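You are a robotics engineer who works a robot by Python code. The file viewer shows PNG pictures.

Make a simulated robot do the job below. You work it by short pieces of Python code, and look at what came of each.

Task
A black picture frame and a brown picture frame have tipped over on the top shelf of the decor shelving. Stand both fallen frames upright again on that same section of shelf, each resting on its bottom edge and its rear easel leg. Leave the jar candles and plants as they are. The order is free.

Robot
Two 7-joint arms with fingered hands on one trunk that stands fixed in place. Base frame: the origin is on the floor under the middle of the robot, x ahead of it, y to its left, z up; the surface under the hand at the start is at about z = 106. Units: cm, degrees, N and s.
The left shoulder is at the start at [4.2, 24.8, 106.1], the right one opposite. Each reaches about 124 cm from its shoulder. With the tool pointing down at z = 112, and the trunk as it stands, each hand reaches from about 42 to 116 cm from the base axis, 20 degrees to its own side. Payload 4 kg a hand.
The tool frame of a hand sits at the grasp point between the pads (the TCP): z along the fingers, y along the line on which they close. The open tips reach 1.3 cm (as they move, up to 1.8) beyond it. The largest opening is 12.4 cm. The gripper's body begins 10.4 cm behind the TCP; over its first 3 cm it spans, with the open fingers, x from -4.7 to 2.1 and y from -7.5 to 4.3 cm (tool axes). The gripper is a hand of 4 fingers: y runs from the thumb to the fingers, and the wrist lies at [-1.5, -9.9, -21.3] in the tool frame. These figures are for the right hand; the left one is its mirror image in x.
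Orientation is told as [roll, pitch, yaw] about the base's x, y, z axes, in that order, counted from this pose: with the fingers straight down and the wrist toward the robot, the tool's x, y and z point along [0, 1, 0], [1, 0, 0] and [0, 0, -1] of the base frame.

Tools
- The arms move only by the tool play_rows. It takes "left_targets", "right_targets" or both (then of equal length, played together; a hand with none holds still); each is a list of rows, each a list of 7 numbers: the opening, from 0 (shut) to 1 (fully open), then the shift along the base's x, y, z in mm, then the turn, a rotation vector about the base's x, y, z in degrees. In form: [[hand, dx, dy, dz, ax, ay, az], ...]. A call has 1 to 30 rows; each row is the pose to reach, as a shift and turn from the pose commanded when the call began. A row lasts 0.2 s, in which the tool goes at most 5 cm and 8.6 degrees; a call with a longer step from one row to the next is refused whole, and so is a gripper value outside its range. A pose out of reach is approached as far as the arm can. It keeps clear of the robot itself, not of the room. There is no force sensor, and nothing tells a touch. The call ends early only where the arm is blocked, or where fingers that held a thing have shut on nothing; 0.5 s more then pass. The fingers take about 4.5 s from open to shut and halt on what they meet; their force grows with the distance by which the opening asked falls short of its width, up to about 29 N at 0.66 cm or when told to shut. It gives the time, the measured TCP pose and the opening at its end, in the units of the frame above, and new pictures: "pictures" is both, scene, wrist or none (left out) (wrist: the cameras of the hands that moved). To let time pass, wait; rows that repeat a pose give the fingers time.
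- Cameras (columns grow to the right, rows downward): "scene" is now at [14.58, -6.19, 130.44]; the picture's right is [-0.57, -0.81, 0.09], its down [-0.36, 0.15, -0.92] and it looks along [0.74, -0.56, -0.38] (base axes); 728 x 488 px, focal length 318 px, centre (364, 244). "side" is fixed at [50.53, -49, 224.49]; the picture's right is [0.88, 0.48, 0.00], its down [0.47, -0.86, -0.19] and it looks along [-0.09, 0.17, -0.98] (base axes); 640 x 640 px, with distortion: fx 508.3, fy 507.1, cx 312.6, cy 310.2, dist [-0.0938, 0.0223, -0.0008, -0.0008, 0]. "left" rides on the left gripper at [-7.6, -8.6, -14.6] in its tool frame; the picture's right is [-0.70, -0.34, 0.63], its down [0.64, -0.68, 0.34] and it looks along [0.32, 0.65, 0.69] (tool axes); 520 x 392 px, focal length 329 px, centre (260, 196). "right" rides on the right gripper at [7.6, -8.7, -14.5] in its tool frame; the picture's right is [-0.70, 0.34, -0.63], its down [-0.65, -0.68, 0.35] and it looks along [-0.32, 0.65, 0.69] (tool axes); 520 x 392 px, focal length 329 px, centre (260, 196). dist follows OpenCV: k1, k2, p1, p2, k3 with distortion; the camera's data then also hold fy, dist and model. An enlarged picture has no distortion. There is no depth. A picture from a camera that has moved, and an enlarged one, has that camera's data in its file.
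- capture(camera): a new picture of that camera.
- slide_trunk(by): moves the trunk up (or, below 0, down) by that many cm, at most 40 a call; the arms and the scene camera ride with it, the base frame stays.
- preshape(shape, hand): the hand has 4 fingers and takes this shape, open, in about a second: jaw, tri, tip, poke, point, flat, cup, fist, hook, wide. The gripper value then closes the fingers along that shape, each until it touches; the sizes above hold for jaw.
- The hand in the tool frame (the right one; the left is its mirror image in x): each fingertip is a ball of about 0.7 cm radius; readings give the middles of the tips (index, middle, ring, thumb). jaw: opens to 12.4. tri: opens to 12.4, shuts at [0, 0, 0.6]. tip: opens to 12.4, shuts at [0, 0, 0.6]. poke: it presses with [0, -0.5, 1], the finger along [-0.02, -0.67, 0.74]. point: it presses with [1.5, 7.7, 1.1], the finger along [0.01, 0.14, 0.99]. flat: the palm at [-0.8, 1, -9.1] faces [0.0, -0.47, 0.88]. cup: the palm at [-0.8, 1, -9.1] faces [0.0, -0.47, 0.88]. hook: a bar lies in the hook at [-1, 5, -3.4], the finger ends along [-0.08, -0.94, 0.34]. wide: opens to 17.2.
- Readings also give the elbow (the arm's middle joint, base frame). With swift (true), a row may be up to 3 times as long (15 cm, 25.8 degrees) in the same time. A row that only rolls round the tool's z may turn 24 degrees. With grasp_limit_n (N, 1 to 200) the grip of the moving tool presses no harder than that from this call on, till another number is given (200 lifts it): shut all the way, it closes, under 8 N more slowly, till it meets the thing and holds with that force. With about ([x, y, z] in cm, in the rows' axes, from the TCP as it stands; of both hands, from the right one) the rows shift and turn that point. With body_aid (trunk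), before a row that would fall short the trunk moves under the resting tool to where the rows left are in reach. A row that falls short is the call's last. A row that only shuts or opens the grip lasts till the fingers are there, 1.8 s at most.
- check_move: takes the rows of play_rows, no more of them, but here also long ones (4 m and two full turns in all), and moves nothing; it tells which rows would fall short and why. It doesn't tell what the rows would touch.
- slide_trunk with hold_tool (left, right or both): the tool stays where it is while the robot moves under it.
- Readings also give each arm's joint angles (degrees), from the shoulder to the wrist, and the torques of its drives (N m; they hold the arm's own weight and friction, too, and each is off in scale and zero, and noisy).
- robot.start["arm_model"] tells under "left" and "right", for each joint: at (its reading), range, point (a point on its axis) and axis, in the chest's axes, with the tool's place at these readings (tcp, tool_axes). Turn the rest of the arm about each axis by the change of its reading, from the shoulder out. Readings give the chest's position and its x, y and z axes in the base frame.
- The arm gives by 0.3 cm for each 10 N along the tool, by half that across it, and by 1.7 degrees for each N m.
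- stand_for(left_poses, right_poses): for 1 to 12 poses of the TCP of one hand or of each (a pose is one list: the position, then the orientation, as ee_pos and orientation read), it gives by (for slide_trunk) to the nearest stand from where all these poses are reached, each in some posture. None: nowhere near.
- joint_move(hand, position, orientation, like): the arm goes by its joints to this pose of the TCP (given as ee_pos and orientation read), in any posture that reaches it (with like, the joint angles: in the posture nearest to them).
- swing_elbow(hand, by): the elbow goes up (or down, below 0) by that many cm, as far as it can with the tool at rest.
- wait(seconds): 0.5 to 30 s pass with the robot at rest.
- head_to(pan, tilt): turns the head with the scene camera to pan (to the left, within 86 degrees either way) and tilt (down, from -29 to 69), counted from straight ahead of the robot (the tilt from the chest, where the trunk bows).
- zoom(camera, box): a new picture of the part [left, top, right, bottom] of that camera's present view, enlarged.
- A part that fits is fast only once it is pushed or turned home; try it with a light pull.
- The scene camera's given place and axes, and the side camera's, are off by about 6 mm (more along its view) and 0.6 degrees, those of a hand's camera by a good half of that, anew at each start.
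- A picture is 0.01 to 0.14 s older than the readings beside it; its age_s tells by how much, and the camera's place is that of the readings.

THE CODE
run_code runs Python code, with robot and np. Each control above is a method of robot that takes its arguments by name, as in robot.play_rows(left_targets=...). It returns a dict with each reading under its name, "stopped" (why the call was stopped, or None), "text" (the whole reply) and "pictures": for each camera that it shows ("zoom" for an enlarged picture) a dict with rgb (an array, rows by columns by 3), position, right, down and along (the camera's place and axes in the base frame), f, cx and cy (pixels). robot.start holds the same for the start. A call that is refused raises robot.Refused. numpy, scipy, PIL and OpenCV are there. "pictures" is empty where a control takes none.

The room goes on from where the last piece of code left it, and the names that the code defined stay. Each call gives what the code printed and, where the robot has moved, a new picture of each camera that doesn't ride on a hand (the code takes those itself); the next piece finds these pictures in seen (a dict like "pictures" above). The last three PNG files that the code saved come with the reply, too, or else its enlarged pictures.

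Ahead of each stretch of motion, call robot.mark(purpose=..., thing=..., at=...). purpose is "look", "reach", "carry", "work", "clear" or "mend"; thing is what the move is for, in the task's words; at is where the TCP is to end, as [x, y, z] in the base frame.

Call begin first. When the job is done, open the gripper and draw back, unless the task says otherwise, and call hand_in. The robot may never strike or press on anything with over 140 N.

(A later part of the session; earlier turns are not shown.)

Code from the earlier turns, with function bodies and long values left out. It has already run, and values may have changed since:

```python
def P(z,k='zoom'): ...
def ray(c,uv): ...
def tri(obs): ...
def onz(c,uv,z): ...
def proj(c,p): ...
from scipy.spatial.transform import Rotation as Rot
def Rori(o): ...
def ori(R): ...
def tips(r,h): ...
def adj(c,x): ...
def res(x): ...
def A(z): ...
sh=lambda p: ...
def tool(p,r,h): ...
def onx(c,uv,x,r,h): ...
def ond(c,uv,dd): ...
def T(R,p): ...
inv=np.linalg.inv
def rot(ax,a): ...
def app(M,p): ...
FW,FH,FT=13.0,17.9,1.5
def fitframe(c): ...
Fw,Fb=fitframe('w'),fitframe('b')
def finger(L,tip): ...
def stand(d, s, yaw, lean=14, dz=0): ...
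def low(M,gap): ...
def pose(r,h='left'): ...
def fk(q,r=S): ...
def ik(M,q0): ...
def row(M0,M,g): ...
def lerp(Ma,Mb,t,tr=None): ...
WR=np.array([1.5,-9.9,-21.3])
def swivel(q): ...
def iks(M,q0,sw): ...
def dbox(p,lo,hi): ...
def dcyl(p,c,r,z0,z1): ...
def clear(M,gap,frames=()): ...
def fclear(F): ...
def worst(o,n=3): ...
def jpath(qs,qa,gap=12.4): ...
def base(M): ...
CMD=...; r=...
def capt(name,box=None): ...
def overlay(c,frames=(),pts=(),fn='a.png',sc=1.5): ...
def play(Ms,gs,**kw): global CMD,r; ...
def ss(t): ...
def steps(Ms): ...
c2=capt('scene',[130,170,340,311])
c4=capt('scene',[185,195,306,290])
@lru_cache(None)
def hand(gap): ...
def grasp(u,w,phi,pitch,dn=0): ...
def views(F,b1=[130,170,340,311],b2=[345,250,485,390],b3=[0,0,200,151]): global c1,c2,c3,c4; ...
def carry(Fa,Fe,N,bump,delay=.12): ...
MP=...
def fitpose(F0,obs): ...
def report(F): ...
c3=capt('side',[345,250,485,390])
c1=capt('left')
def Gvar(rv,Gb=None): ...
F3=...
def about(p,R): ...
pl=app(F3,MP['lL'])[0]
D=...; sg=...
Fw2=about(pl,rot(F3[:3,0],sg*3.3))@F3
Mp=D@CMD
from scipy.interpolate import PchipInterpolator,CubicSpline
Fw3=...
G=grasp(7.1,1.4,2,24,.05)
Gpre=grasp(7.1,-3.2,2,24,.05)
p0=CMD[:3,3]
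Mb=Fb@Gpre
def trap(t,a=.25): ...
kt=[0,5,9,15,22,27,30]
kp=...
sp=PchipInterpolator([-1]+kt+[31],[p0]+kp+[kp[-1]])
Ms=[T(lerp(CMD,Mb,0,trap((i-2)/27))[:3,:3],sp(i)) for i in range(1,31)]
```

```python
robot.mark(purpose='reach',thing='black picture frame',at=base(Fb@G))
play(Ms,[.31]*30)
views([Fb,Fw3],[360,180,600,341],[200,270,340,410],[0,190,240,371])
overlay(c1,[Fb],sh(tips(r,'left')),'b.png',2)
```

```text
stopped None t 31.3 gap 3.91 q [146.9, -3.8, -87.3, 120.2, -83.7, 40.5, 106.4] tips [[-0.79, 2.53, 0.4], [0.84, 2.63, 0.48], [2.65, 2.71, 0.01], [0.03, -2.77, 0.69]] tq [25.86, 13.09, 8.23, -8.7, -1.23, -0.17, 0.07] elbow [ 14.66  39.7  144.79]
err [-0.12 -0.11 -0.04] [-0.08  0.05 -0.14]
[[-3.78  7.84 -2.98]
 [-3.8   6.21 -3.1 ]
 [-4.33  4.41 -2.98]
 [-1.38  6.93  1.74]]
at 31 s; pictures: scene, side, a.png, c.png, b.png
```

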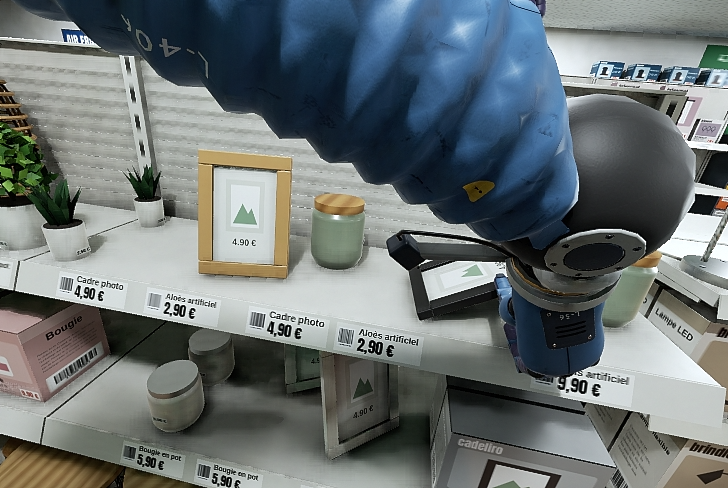

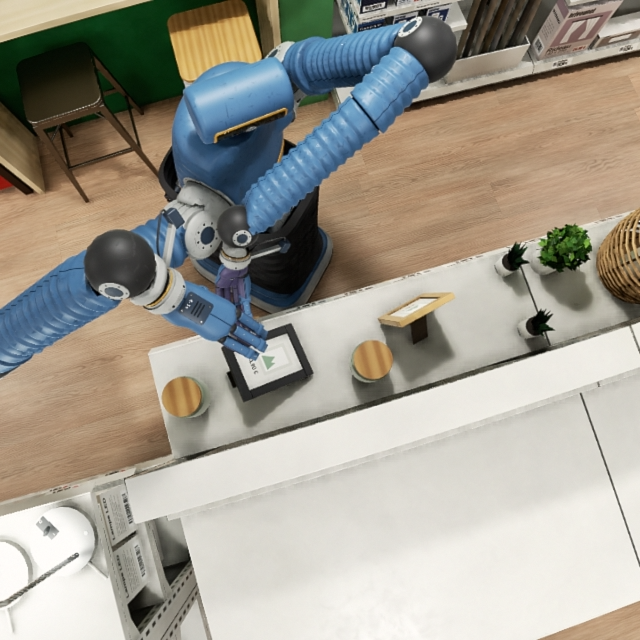

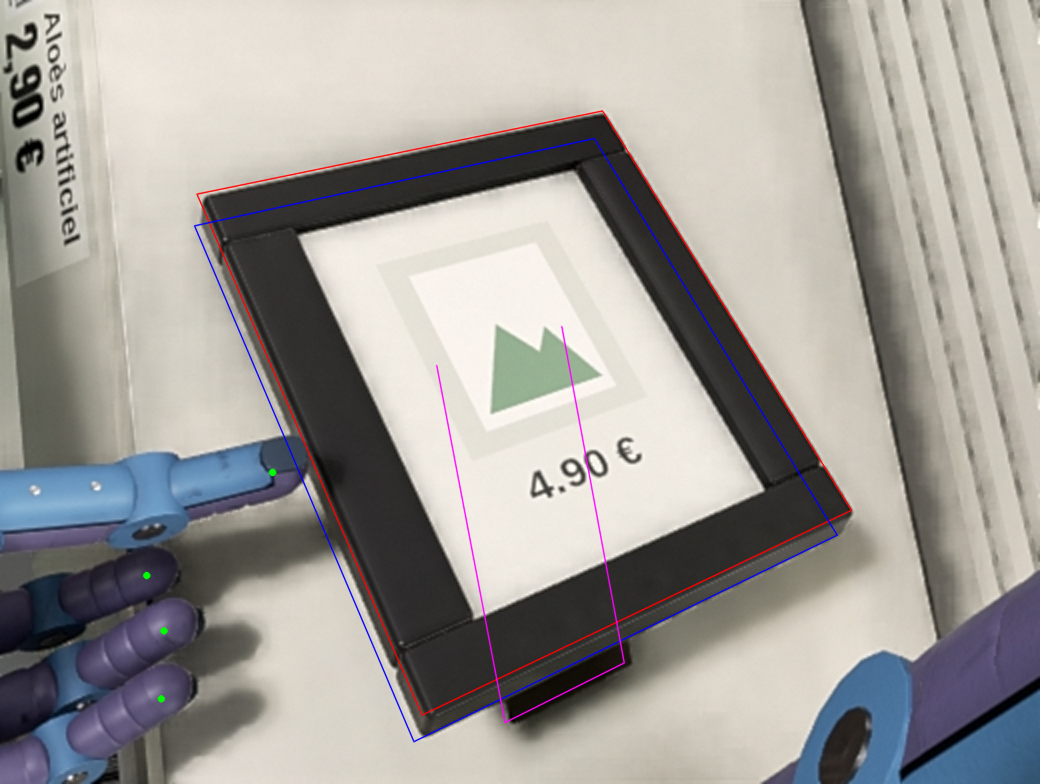

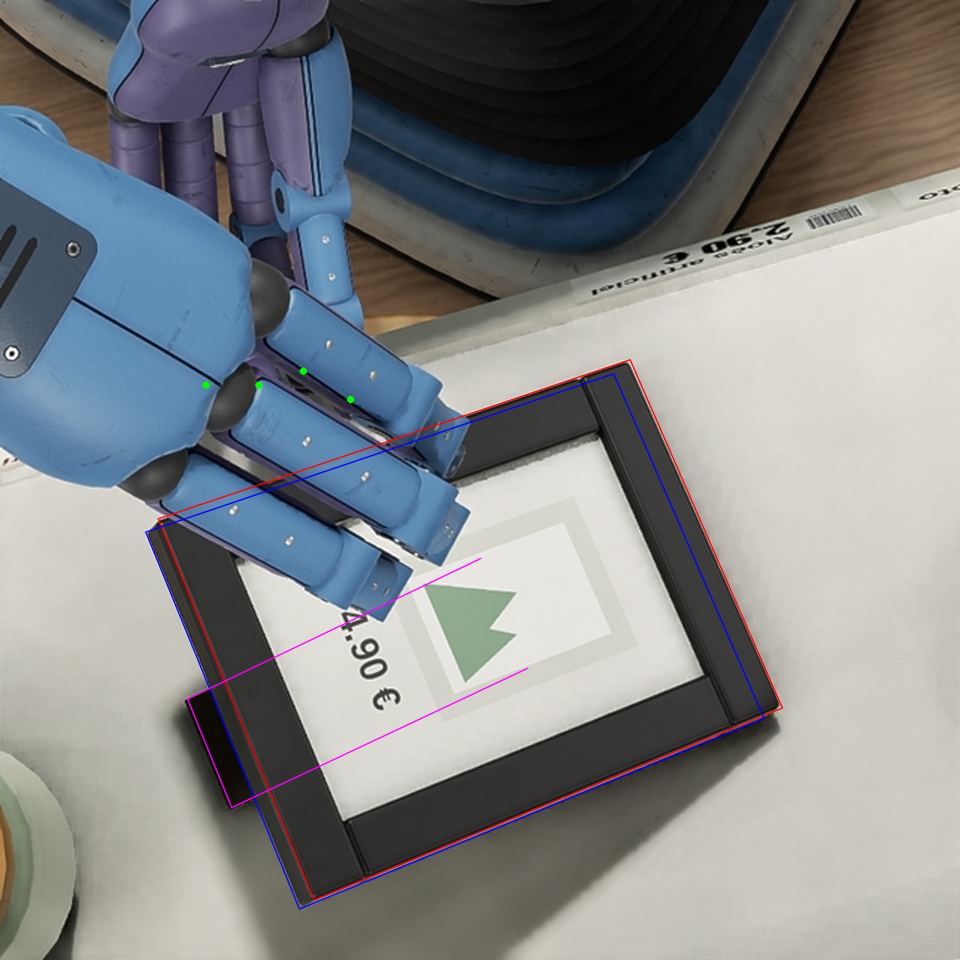

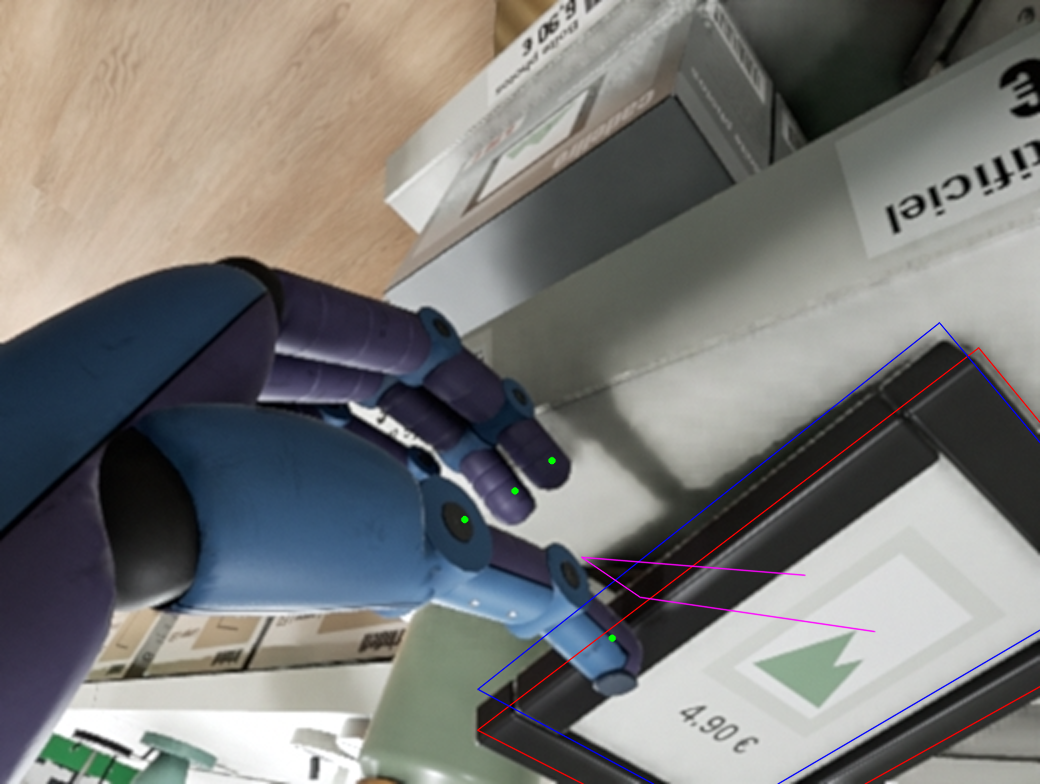

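```python
G=grasp(7.1,1.5,2,24,.05)
PIV=T(np.eye(3),[1.3,6.4,-.7])
Gs=Gvar([-9,11,10]);Gend=Gvar([2,5,3])
Fe=stand(55.8,-5.5,3,lean=13.5,dz=2.0);Me=Fe@Gend
Fs=carry(Fb,Me@inv(G),30,[0.5,1.0,5.8],.1);Mc=[F@G for F in Fs]
a=[Fb@G]+Mc;print(max(np.degrees(Rot.from_matrix(y[:3,:3]@x[:3,:3].T).magnitude()) for x,y in zip(a,a[1:])))
for i,M in enumerate(Mc):
    if i%2: print(i,M[:3,3].round(1),'|',' | '.join(worst(fclear(M@inv(g)),2) for g in(Gs,Gend)),'| H',worst(clear(M,1.5,[Fw3]),3),app(M,WR)[0].round(0))
print(robot.check_move(left_targets=[row(CMD,m,0) for m in [Fb@G]+Mc[1:]])['text'])
for sw in(0,20,35,45):
    q=r['left_joint angles']
    for M in a: q=iks(M,q,sw)
    print(sw,q.round(0),fk(q)[1].round(0))
```

```text
7.377156081683753
1 [ 53.6  -6.7 112.6] | shelf -2.4 jar2 5.1 | shelf -0.4 jar2 5.9 | H shelf 3.0 jar2 11.2 rhand 15.1 [ 37.  -2. 129.]
3 [ 53.7  -6.4 114.4] | shelf -1.7 jar2 5.4 | shelf 1.5 jar2 6.2 | H shelf 4.8 jar2 11.4 rhand 14.2 [ 37.  -1. 131.]
5 [ 53.7  -6.  116.3] | shelf 1.0 jar2 5.9 | shelf 3.3 jar2 6.7 | H shelf 6.4 jar2 11.8 rhand 13.9 [ 37.  -1. 132.]
7 [ 53.5  -5.6 117.5] | shelf 3.7 jar2 6.4 | shelf 4.4 jar1 7.0 | H shelf 7.0 jar2 12.4 rhand 14.5 [ 36.  -1. 132.]
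9 [ 53.3  -5.1 117.5] | shelf 4.8 jar2 7.0 | shelf 4.0 jar1 7.4 | H shelf 6.4 jar2 13.2 rhand 16.2 [ 35.  -0. 131.]
11 [ 53.1  -4.5 117.3] | shelf 4.0 wall 7.2 | shelf 3.4 wall 6.6 | H shelf 5.6 jar2 14.1 wall 18.3 [ 34.   1. 129.]
13 [ 53.1  -3.8 117.2] | shelf 3.2 wall 5.9 | shelf 2.9 jar2 5.9 | H shelf 5.1 jar2 15.1 jar1 17.5 [ 33.   3. 128.]
15 [ 53.4  -2.9 117.2] | shelf 2.8 wall 5.0 | shelf 2.8 jar2 5.5 | H shelf 4.7 jar1 15.4 jar2 16.2 [ 33.   5. 126.]
17 [ 53.8  -2.  117.3] | shelf 2.5 wall 4.7 | shelf 2.9 jar2 5.7 | H shelf 4.5 jar1 13.1 jar2 16.9 [ 33.   7. 124.]
19 [ 54.3  -1.4 116.9] | shelf 2.2 wall 5.1 | shelf 2.8 jar2 6.2 | H shelf 4.4 jar1 11.0 fr0 15.0 [ 34.  10. 123.]
21 [ 54.9  -0.9 116.4] | shelf 1.8 wall 5.9 | shelf 2.6 jar2 6.9 | H shelf 4.4 jar1 9.1 fr0 13.0 [ 36.  12. 121.]
23 [ 55.3  -0.7 115.8] | shelf 1.5 wall 7.1 | shelf 2.5 jar2 7.6 | H shelf 4.5 jar1 7.5 fr0 11.7 [ 37.  13. 120.]
25 [ 55.7  -0.6 115.3] | shelf 1.3 jar2 7.5 | shelf 2.3 jar2 8.1 | H shelf 4.6 jar1 6.5 fr0 11.1 [ 38.  15. 120.]
27 [ 55.9  -0.6 114.8] | shelf 1.1 jar2 7.8 | shelf 2.2 jar2 8.2 | H shelf 4.6 jar1 6.1 fr0 10.6 [ 39.  15. 119.]
29 [ 56.   -0.7 114.7] | shelf 1.0 jar2 7.9 | shelf 2.0 jar2 8.1 | H shelf 4.6 jar1 5.9 fr0 10.4 [ 39.  15. 119.]
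every row is in reach
left fingertips at the last pose, as now bent (base frame): [[41.4, -41.6, 114.8], [41.2, -41.2, 113.1], [41.3, -40.4, 111.6], [36.4, -39.6, 115.2]]
0 [ 106.    7.  -80.  121. -138.   43.  -22.] [ 20.  59. 113.]
20 [ 123.    8.  -93.  121. -148.   32.    1.] [ 16.  57. 127.]
35 [ 136.    7. -103.  121. -164.   26.   27.] [ 14.  52. 137.]
45 [ 144.    4. -109.  121. -178.   25.   47.] [ 12.  48. 142.]
at 31 s; pictures: scene, side
```

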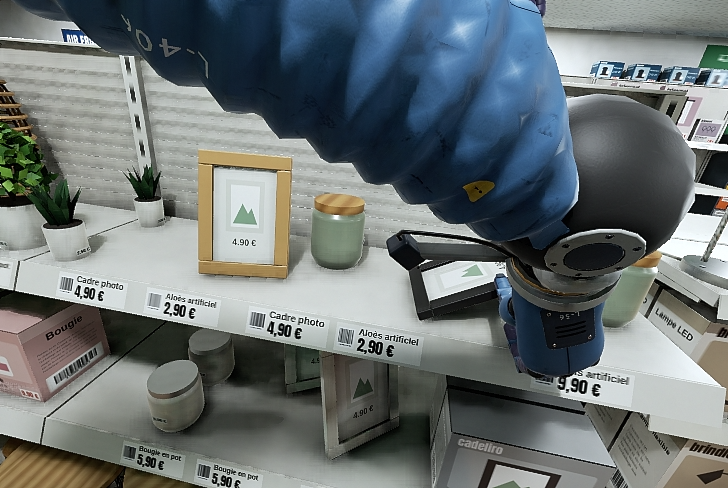

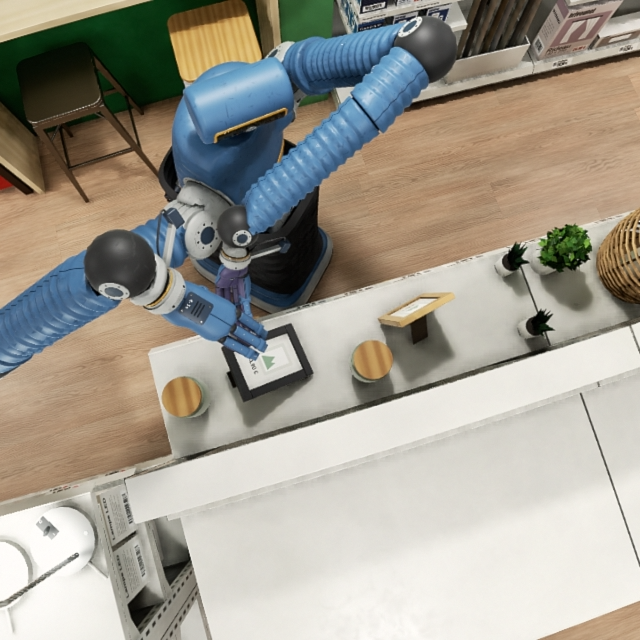

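```python
N=6;Ms=[lerp(CMD,Fb@G,ss(i/N)) for i in range(1,N+1)]
print([worst(clear(M,3.8,[Fb]),2) for M in Ms])
robot.mark(purpose='reach',thing='black picture frame',at=base(Fb@G))
play(Ms+[Ms[-1]]*2,[.31]*N+[0,0])
views([Fb],[360,180,600,341],[200,270,340,410],[0,190,240,371])
overlay(c1,[Fb],sh(tips(r,'left')),'b.png',2)
```

```text
['fr0 1.2 shelf 1.9', 'fr0 1.0 shelf 1.7', 'fr0 0.9 shelf 1.7', 'fr0 0.7 shelf 1.7', 'fr0 0.6 shelf 1.6', 'fr0 0.6 shelf 1.6']
stopped None t 34.5 gap 1.35 q [144.2, -5.3, -88.9, 114.9, -83.0, 41.1, 101.0] tips [[-0.77, 1.36, 0.53], [0.98, 1.43, 0.47], [2.49, 1.63, 0.12], [0.1, -1.24, 0.68]] tq [28.33, 12.09, 10.38, -10.33, -0.94, -0.39, 0.31] elbow [ 16.75  39.99 142.74]
err [ 0.1  -0.06 -0.01] [-0.06 -0.25  0.03]
[[ 1.76  7.8  -1.93]
 [ 1.61  6.06 -1.96]
 [ 1.16  4.56 -2.  ]
 [ 2.91  6.89  0.39]]
at 35 s; pictures: scene, side, a.png, c.png, b.png
```

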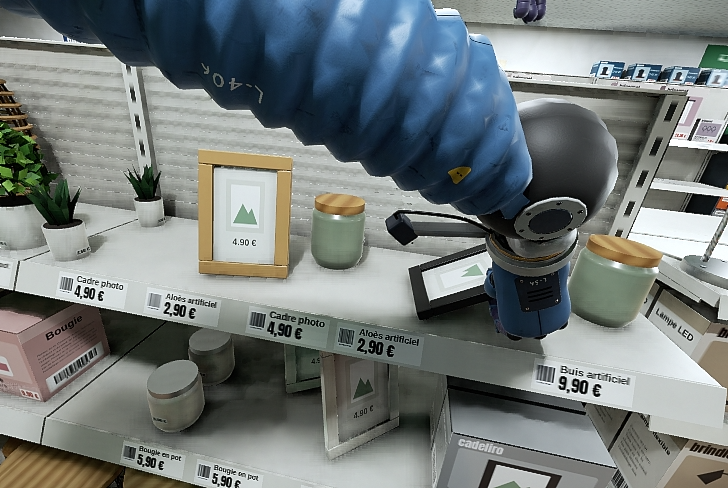

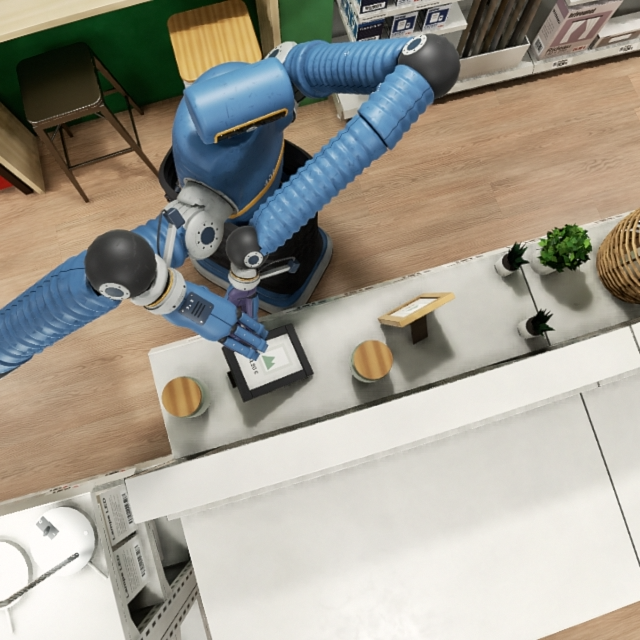

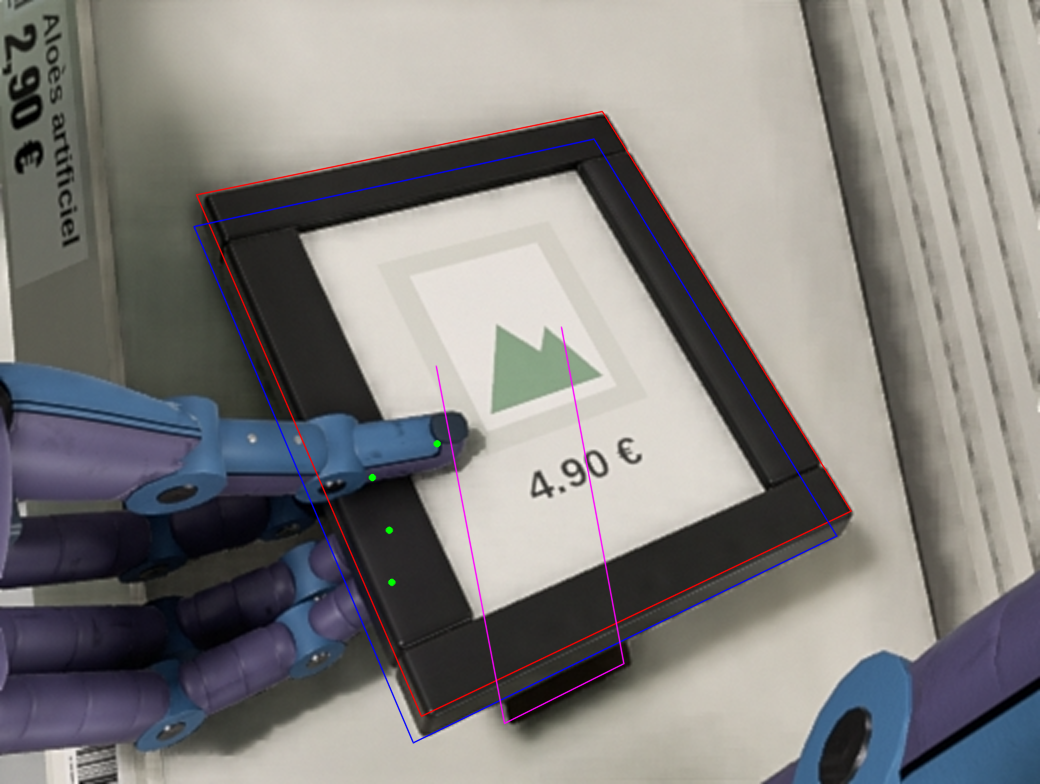

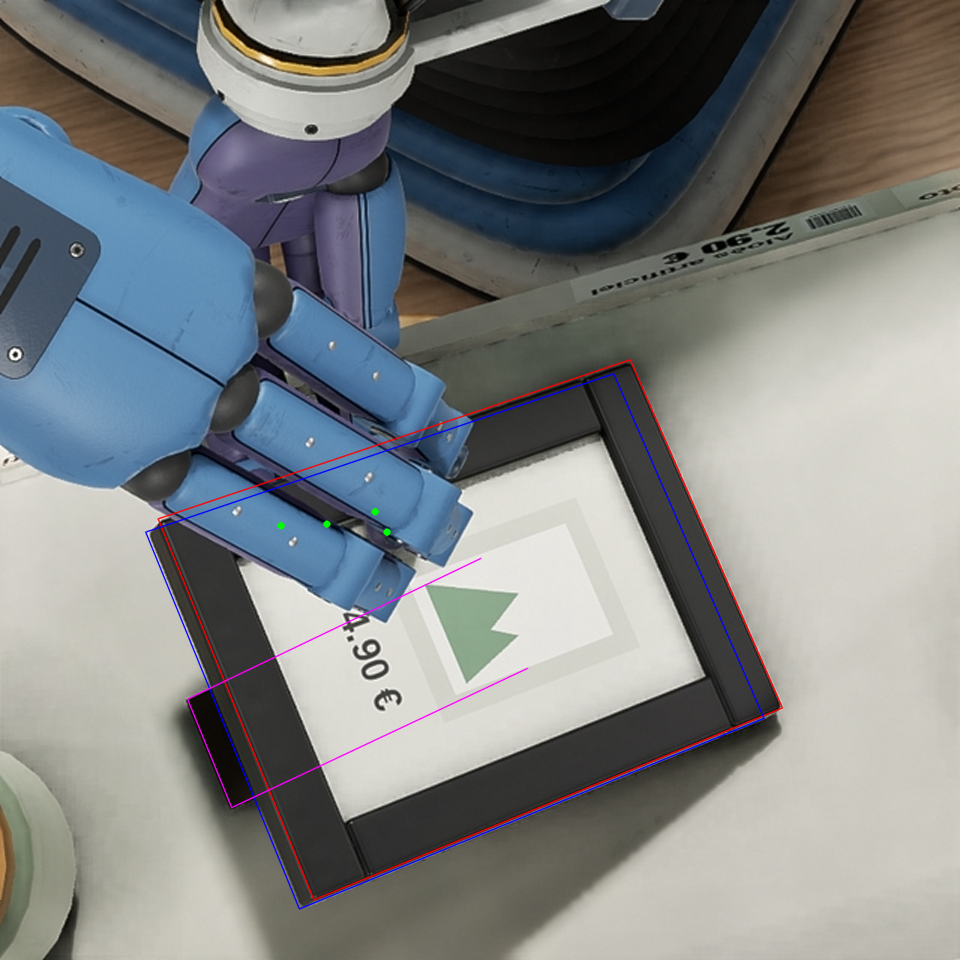

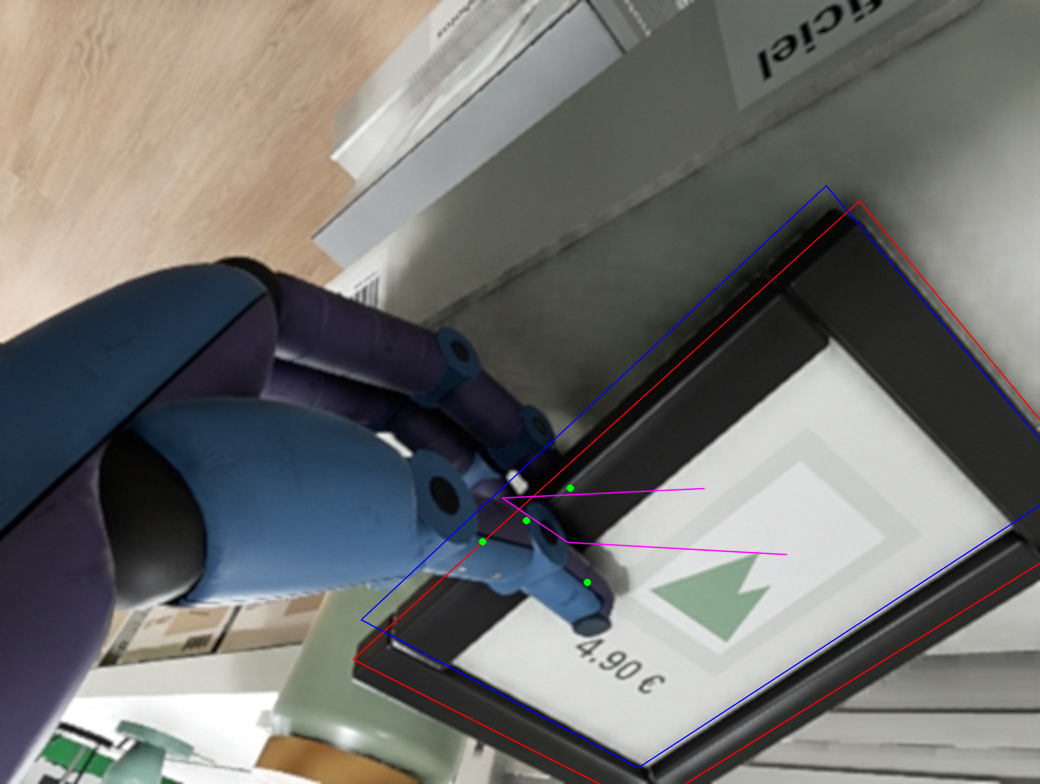

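```python
robot.mark(purpose='carry',thing='black picture frame',at=base(stand(55.8,-5.5,3,lean=13.5)@Gend))
print(steps(Mc))
play(Mc,[0]*30)
views([pose(r)@inv(Gend)],[330,130,660,351],[200,270,340,410],[0,150,300,376])
```

```text
(np.float64(1.019245079181488), np.float64(7.377156081683753))
stopped None t 40.9 gap 1.09 q [124.8, 8.8, -93.8, 121.7, -149.2, 31.5, 4.2] tips [[-0.73, 1.46, 0.48], [0.91, 1.6, 0.47], [2.61, 1.53, 0.12], [0.11, -0.99, 0.62]] tq [38.52, 3.51, 14.27, -6.26, -1.74, 0.41, 0.36] elbow [ 15.25  56.84 128.55]
err [-0.01  0.21  0.04] [-0.13  0.05  0.09]
[[ 1.73  7.27 -1.95]
 [ 1.53  5.63 -2.03]
 [ 1.07  3.97 -1.8 ]
 [ 2.58  6.41  0.34]]
at 41 s; pictures: scene, side, a.png, b.png, c.png
```

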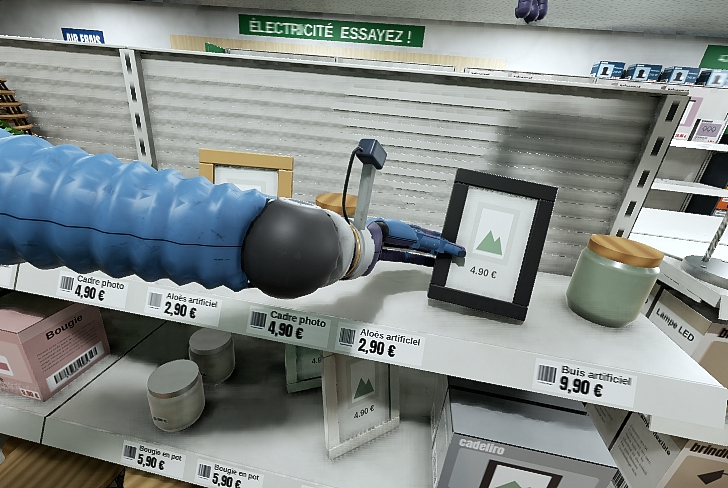

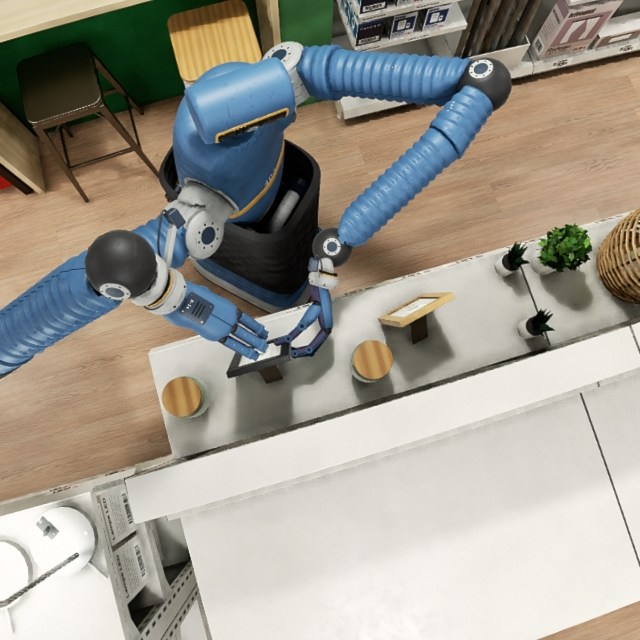

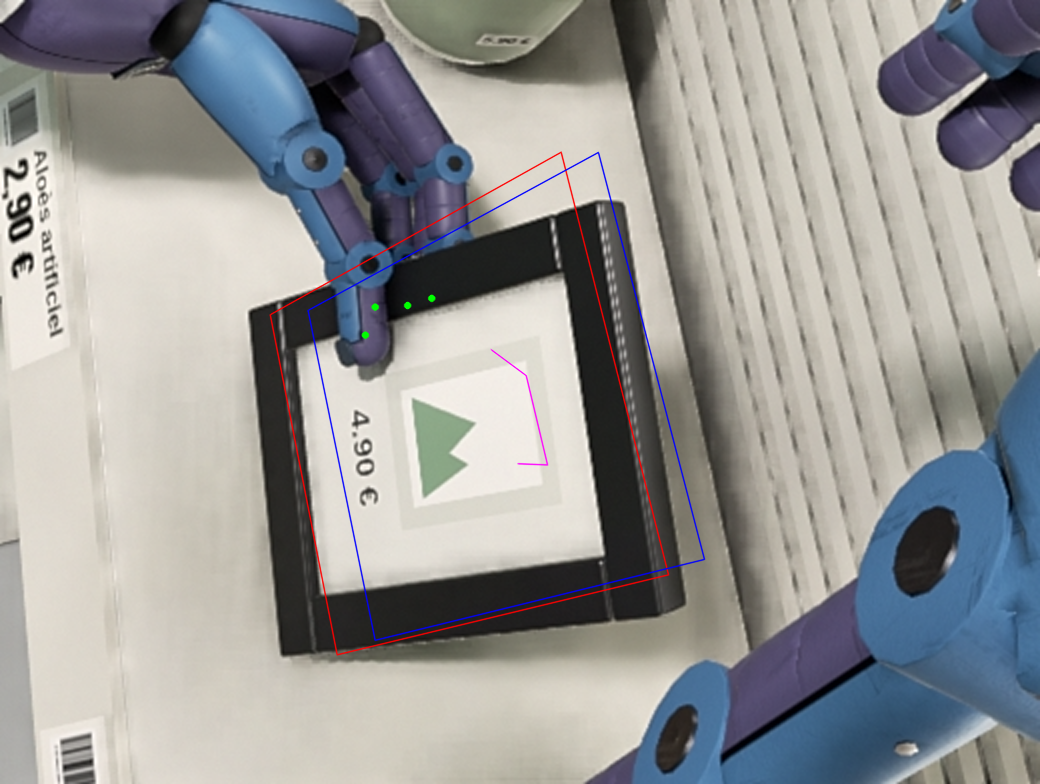

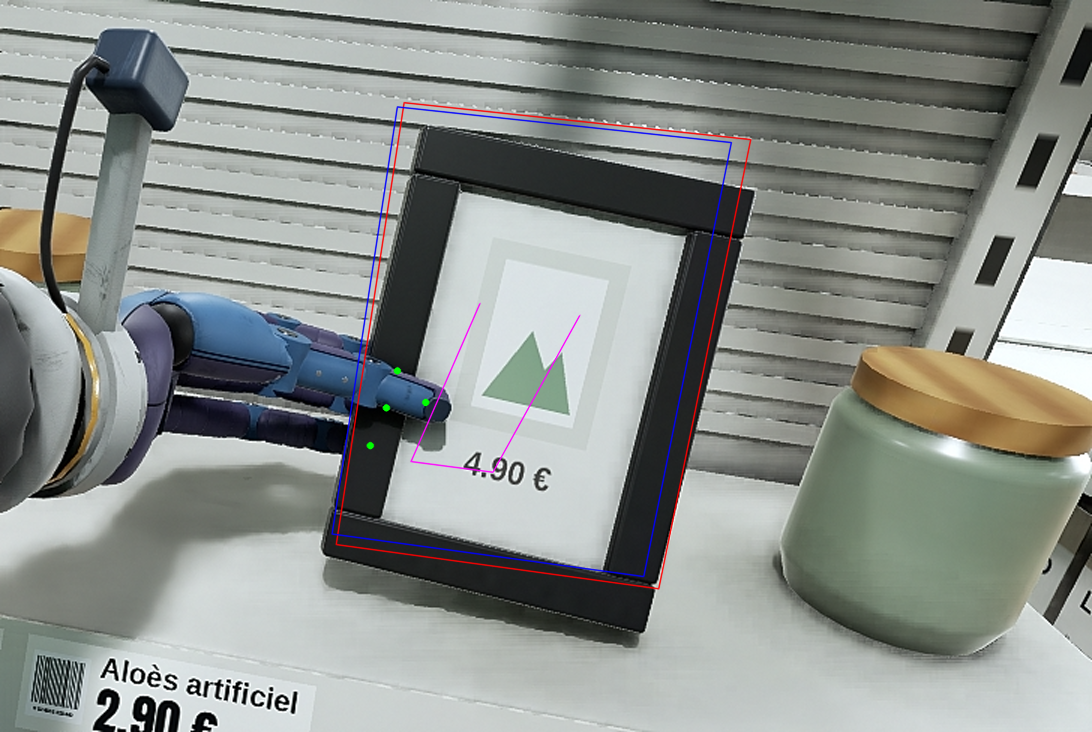

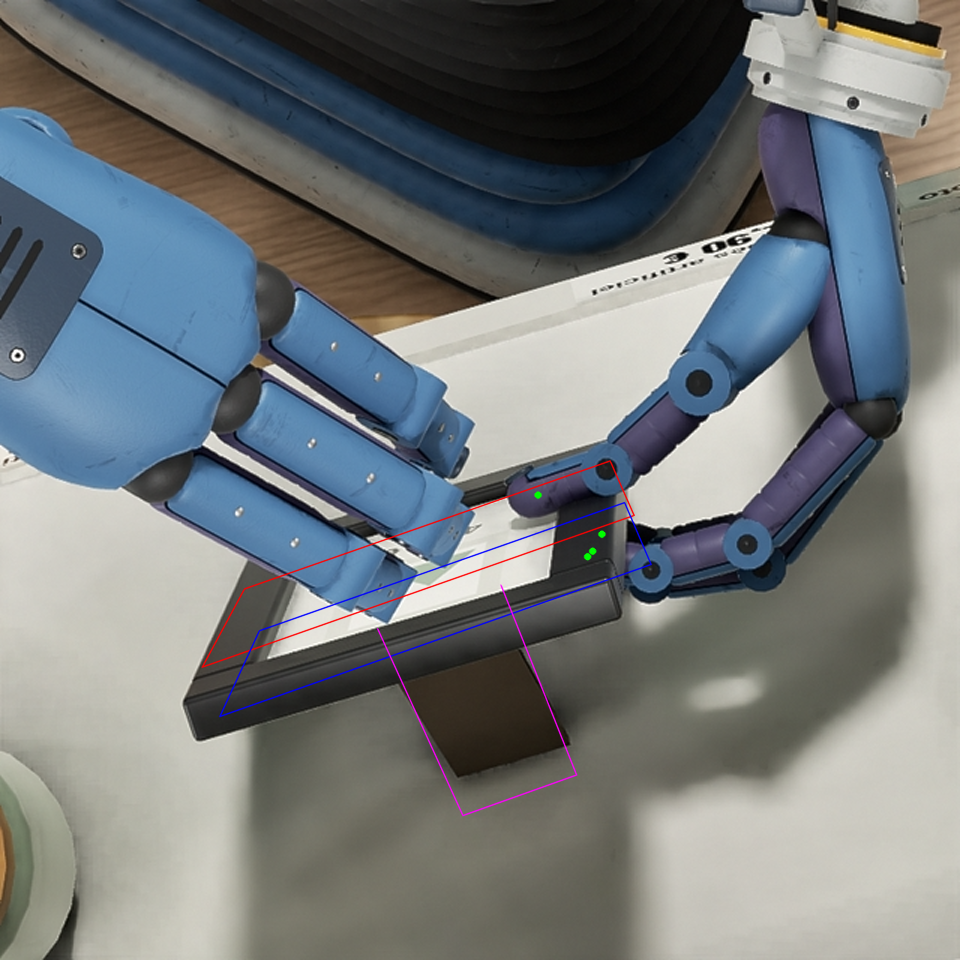

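```python
F4=fitpose(pose(r)@inv(Gend),[(c2,1.5,dict(TL=(425,125),TR=(756,190),BL=(325,555),BR=(644,633),mL=(482,395),mR=(570,415),pk=(533,330))),
(c3,1.5,dict(TR=(183,699),TRb=(197,741),TLb=(621,619),lL=(570,744),lR=(458,777))),
(c4,2,dict(BL=(249,310),BR=(281,656),TL=(598,201),TR=(663,615),TRb=(685,605),mL=(412,397),mR=(423,498),pk=(477,424)))])
G4=report(F4)
print('u',F4[:3,1],'w',F4[:3,0],'lean',np.degrees(np.arcsin(F4[2,2])),'yaw',np.degrees(np.arctan2(F4[0,0],-F4[1,0])),app(F4,[FW/2,0,-FT]))
```

```text
rms px 1.33 max 2.7
TLb [ 60.79   0.14 124.33]
TRb [ 60.65 -12.66 123.32]
BLb [ 54.63   1.51 107.79]
BRb [ 54.48 -11.29 106.78]
lL [ 62.61  -2.9  106.38]
lR [ 62.57  -6.88 106.06]
tips in frame [[ 1.4   8.04 -1.67]
 [ 1.35  6.42 -1.94]
 [ 1.06  4.71 -1.89]
 [ 2.43  7.02  0.48]]
frame turn in hand (w,u,n) [-4.9   2.7  -2.27]
u [ 0.35 -0.08  0.93] w [-0.01 -1.   -0.08] lean 20.36394885995369 yaw -0.6365321398837512 [[ 54.66  -4.88 107.14]]
at 41 s; pictures: none, as the robot has not moved
```

```python
Fp=stand(54.7,-5,1,lean=13.3,dz=-.1);Fp[:2,3]+=(app(F4,MP['lR'])-app(Fp,MP['lR']))[0,:2]
D=Fp@inv(F4);Mp=D@CMD
print(Mp[:3,3]-CMD[:3,3],Rot.from_matrix(D[:3,:3]).as_rotvec(degrees=True),worst(clear(Mp,4,[Fw3])))
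N=6;Ms=[lerp(CMD,Mp,ss(i/N)) for i in range(1,N+1)]
robot.mark(purpose='carry',thing='black picture frame',at=base(Mp))
play(Ms,[0]*N)
views([Fp],[330,130,660,351],[200,270,340,410],[0,150,300,376])
```

```text
[-1.14  0.45 -1.49] [-4.48 -7.14  1.35] shelf 2.7 jar1 6.8 fr0 10.2
stopped None t 42.5 gap 1.09 q [105.8, 9.3, -84.3, 125.4, -158.4, 41.4, -5.6] tips [[-0.73, 1.46, 0.48], [0.91, 1.6, 0.47], [2.61, 1.53, 0.12], [0.11, -0.99, 0.62]] tq [40.03, -2.59, 13.28, -1.98, -1.57, -0.02, 0.21] elbow [ 18.37  60.25 112.67]
err [-0.17  0.04  0.12] [ 0.07  0.01 -0.25]
[[ 1.58  8.11 -1.49]
 [ 1.52  6.48 -1.76]
 [ 1.22  4.77 -1.72]
 [ 2.59  7.08  0.66]]
at 42 s; pictures: scene, side, a.png, b.png, c.png
```

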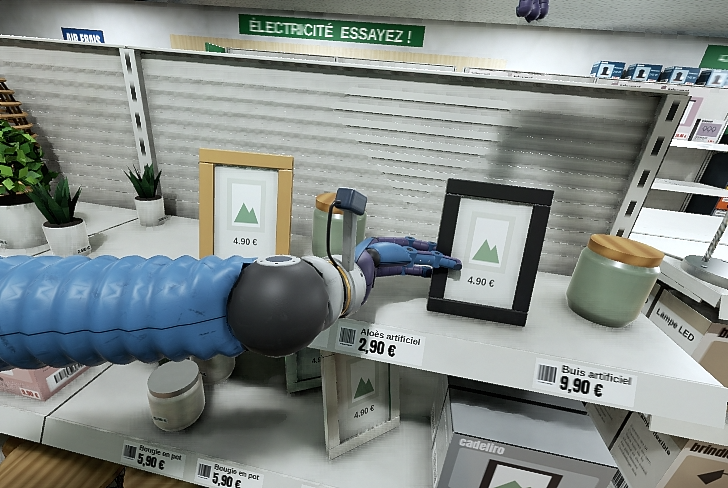

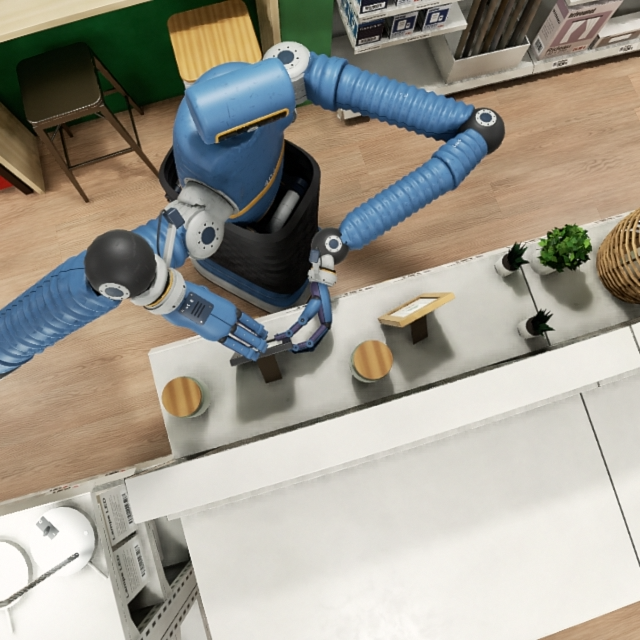

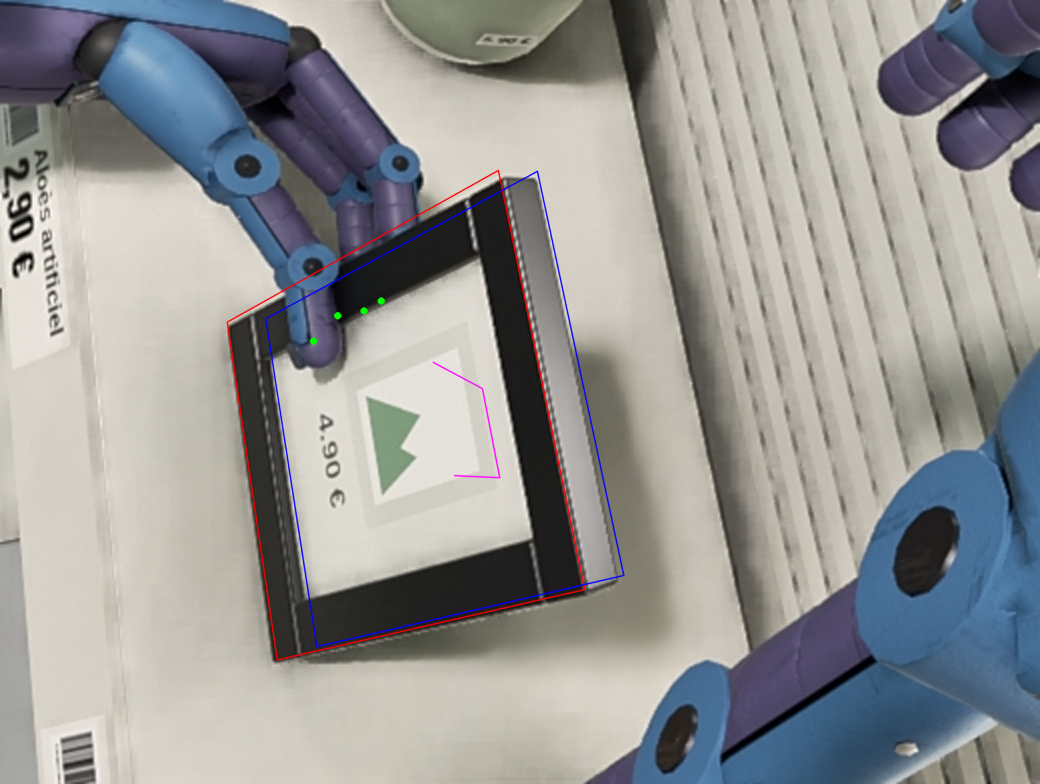

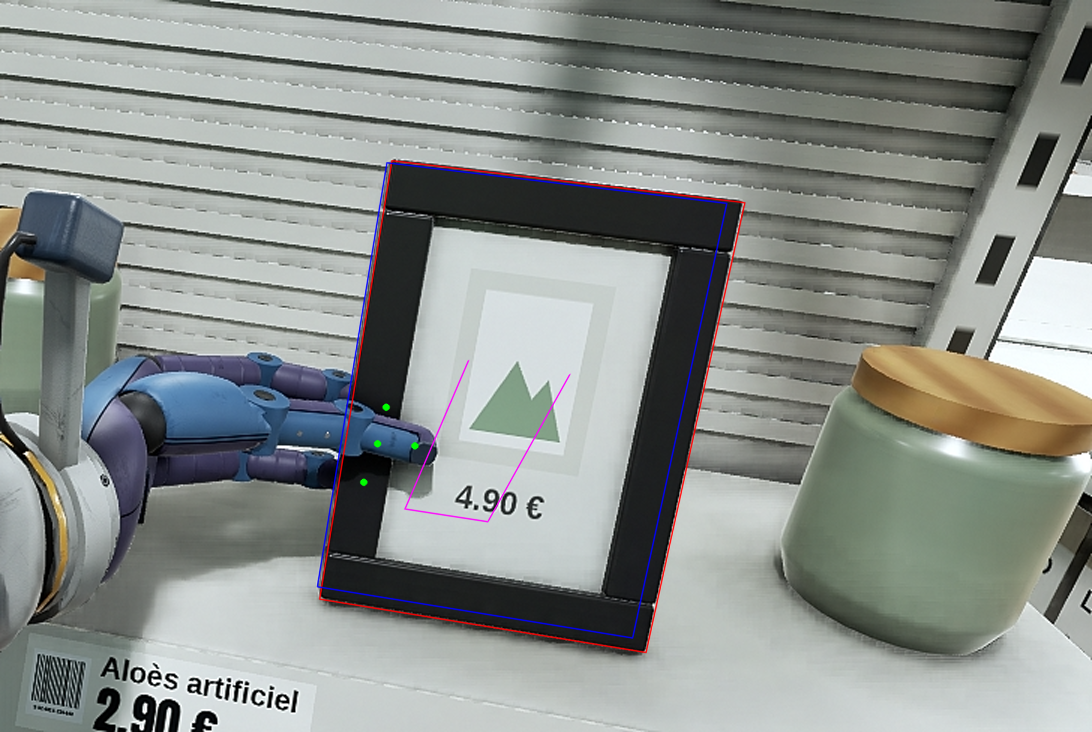

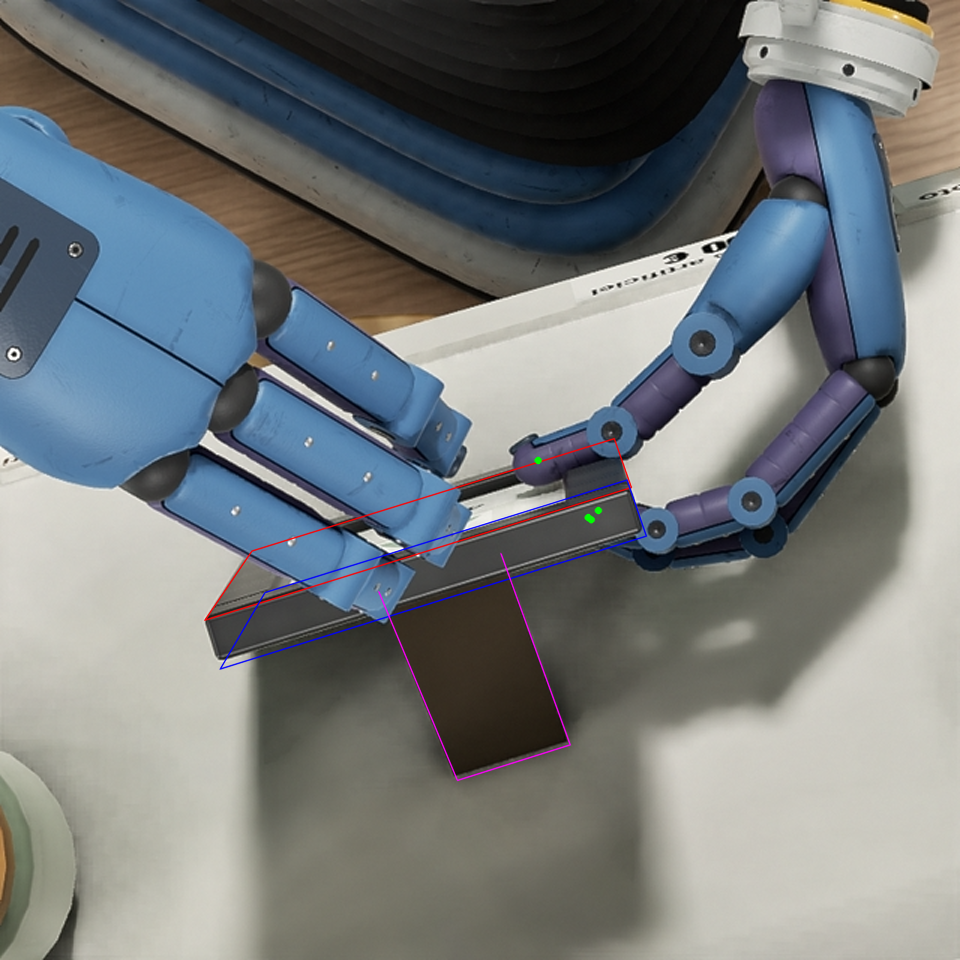

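```python
Fb2=Fp.copy();Fb2[2,3]+=.1
p0=CMD[:3,3]
kt=[0,5,9,18];kp=[p0,p0-3.8*Fb2[:3,0]+.6*Fb2[:3,1],[49,6.2,115.5],[37,10,120]]
sp=PchipInterpolator([-1]+kt+[19],[p0]+kp+[kp[-1]])
Ms=[CMD.copy()]+[T(rot([0,0,1],-4*ss((i-5)/13))@rot([0,1,0],8*ss((i-5)/13))@CMD[:3,:3],sp(i)) for i in range(1,19)]
gs=[.36]+[min(1,.36+.04*i) for i in range(1,19)]
cl=[clear(M,g*12.4,[Fb2,Fw3]) for M,g in zip(Ms,gs)];cl2=[clear(M,4.4,[Fb2,Fw3]) for M in Ms]
for M,a,b in zip(Ms,cl,cl2):print(M[:3,3].round(1),worst(a),'|',worst(b,1))
ck=robot.check_move(left_targets=[row(CMD,m,g) for m,g in zip(Ms,gs)])['text'];print(ck,steps(Ms))
if ck.startswith('every row') and min(min(c.values()) for c in cl+cl2)>.4:
    robot.mark(purpose='clear',thing='black picture frame',at=base(Ms[-1]))
    play(Ms,gs)
    views([Fb2,Fw3],[160,80,690,435],[150,220,490,480],[0,0,400,392])
```

```text
[ 54.9  -0.2 113.2] fr0 0.9 shelf 2.7 leg0 2.7 | fr0 0.8
[ 54.9   0.1 113.2] fr0 1.1 shelf 2.7 leg0 3.1 | fr0 0.8
[ 54.9   0.8 113.3] fr0 1.3 shelf 2.8 leg0 3.9 | fr0 0.8
[ 54.9   1.7 113.4] fr0 1.8 shelf 2.9 leg0 4.9 | fr0 1.1
[ 54.9   2.7 113.6] fr0 2.4 shelf 3.1 jar1 4.1 | fr0 1.5
[ 54.9   3.6 113.8] fr0 2.7 shelf 3.3 jar1 3.3 | fr0 1.5
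[ 54.3   4.3 114. ] jar1 3.0 shelf 3.6 fr0 3.7 | fr0 2.4
[ 52.7   5.  114.5] jar1 3.7 shelf 4.0 fr0 4.1 | fr0 3.4
[ 50.7   5.6 115. ] shelf 4.5 fr0 4.8 jar1 4.9 | fr0 4.2
[ 49.    6.2 115.5] shelf 5.0 fr0 5.5 jar1 6.2 | shelf 5.1
[ 47.5   6.7 116. ] shelf 5.4 fr0 6.4 jar1 7.4 | shelf 5.6
[ 45.8   7.3 116.6] shelf 6.0 fr0 7.6 jar1 8.9 | shelf 6.1
[ 44.    7.9 117.3] shelf 6.6 fr0 9.0 fr1 10.2 | shelf 6.8
[ 42.2   8.4 117.9] shelf 7.1 fr0 10.4 fr1 11.2 | shelf 7.7
[ 40.6   8.9 118.6] shelf 7.8 fr0 11.8 fr1 12.3 | shelf 8.8
[ 39.2   9.4 119.1] shelf 8.7 fr0 13.1 fr1 13.4 | shelf 9.9
[ 38.    9.7 119.6] shelf 9.4 fr0 14.0 fr1 14.3 | shelf 10.8
[ 37.3   9.9 119.9] shelf 10.0 fr0 14.7 fr1 15.0 | shelf 11.5
[ 37.  10. 120.] shelf 10.2 fr0 15.0 fr1 15.2 | shelf 11.7
every row is in reach
left fingertips at the last pose, as now bent (base frame): [[34.5, -20.3, 120.2], [34.2, -19.9, 118.7], [34.0, -19.2, 117.1], [32.0, -19.2, 120.1]] (np.float64(2.1212576879932947), np.float64(1.0299935903115298))
stopped None t 47.7 gap 12.3 q [118.1, 33.9, -79.2, 141.7, -126.4, 31.8, -14.8] tips [[-0.7, 6.97, 0.54], [0.88, 6.9, 0.49], [2.59, 6.94, 0.02], [0.03, -6.86, 0.02]] tq [33.36, -3.35, 9.92, -7.13, -1.41, -0.17, 0.25] elbow [ -2.92  68.72 121.3 ]
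err [-0.02  0.03  0.05] [-0.15 -0.15  0.07]
[[-10.44  10.08  11.74]
 [-10.49   8.51  11.9 ]
 [-10.97   6.81  12.09]
 [ -6.77   9.95  25.1 ]]
at 48 s; pictures: scene, side, a.png, b.png, c.png
```

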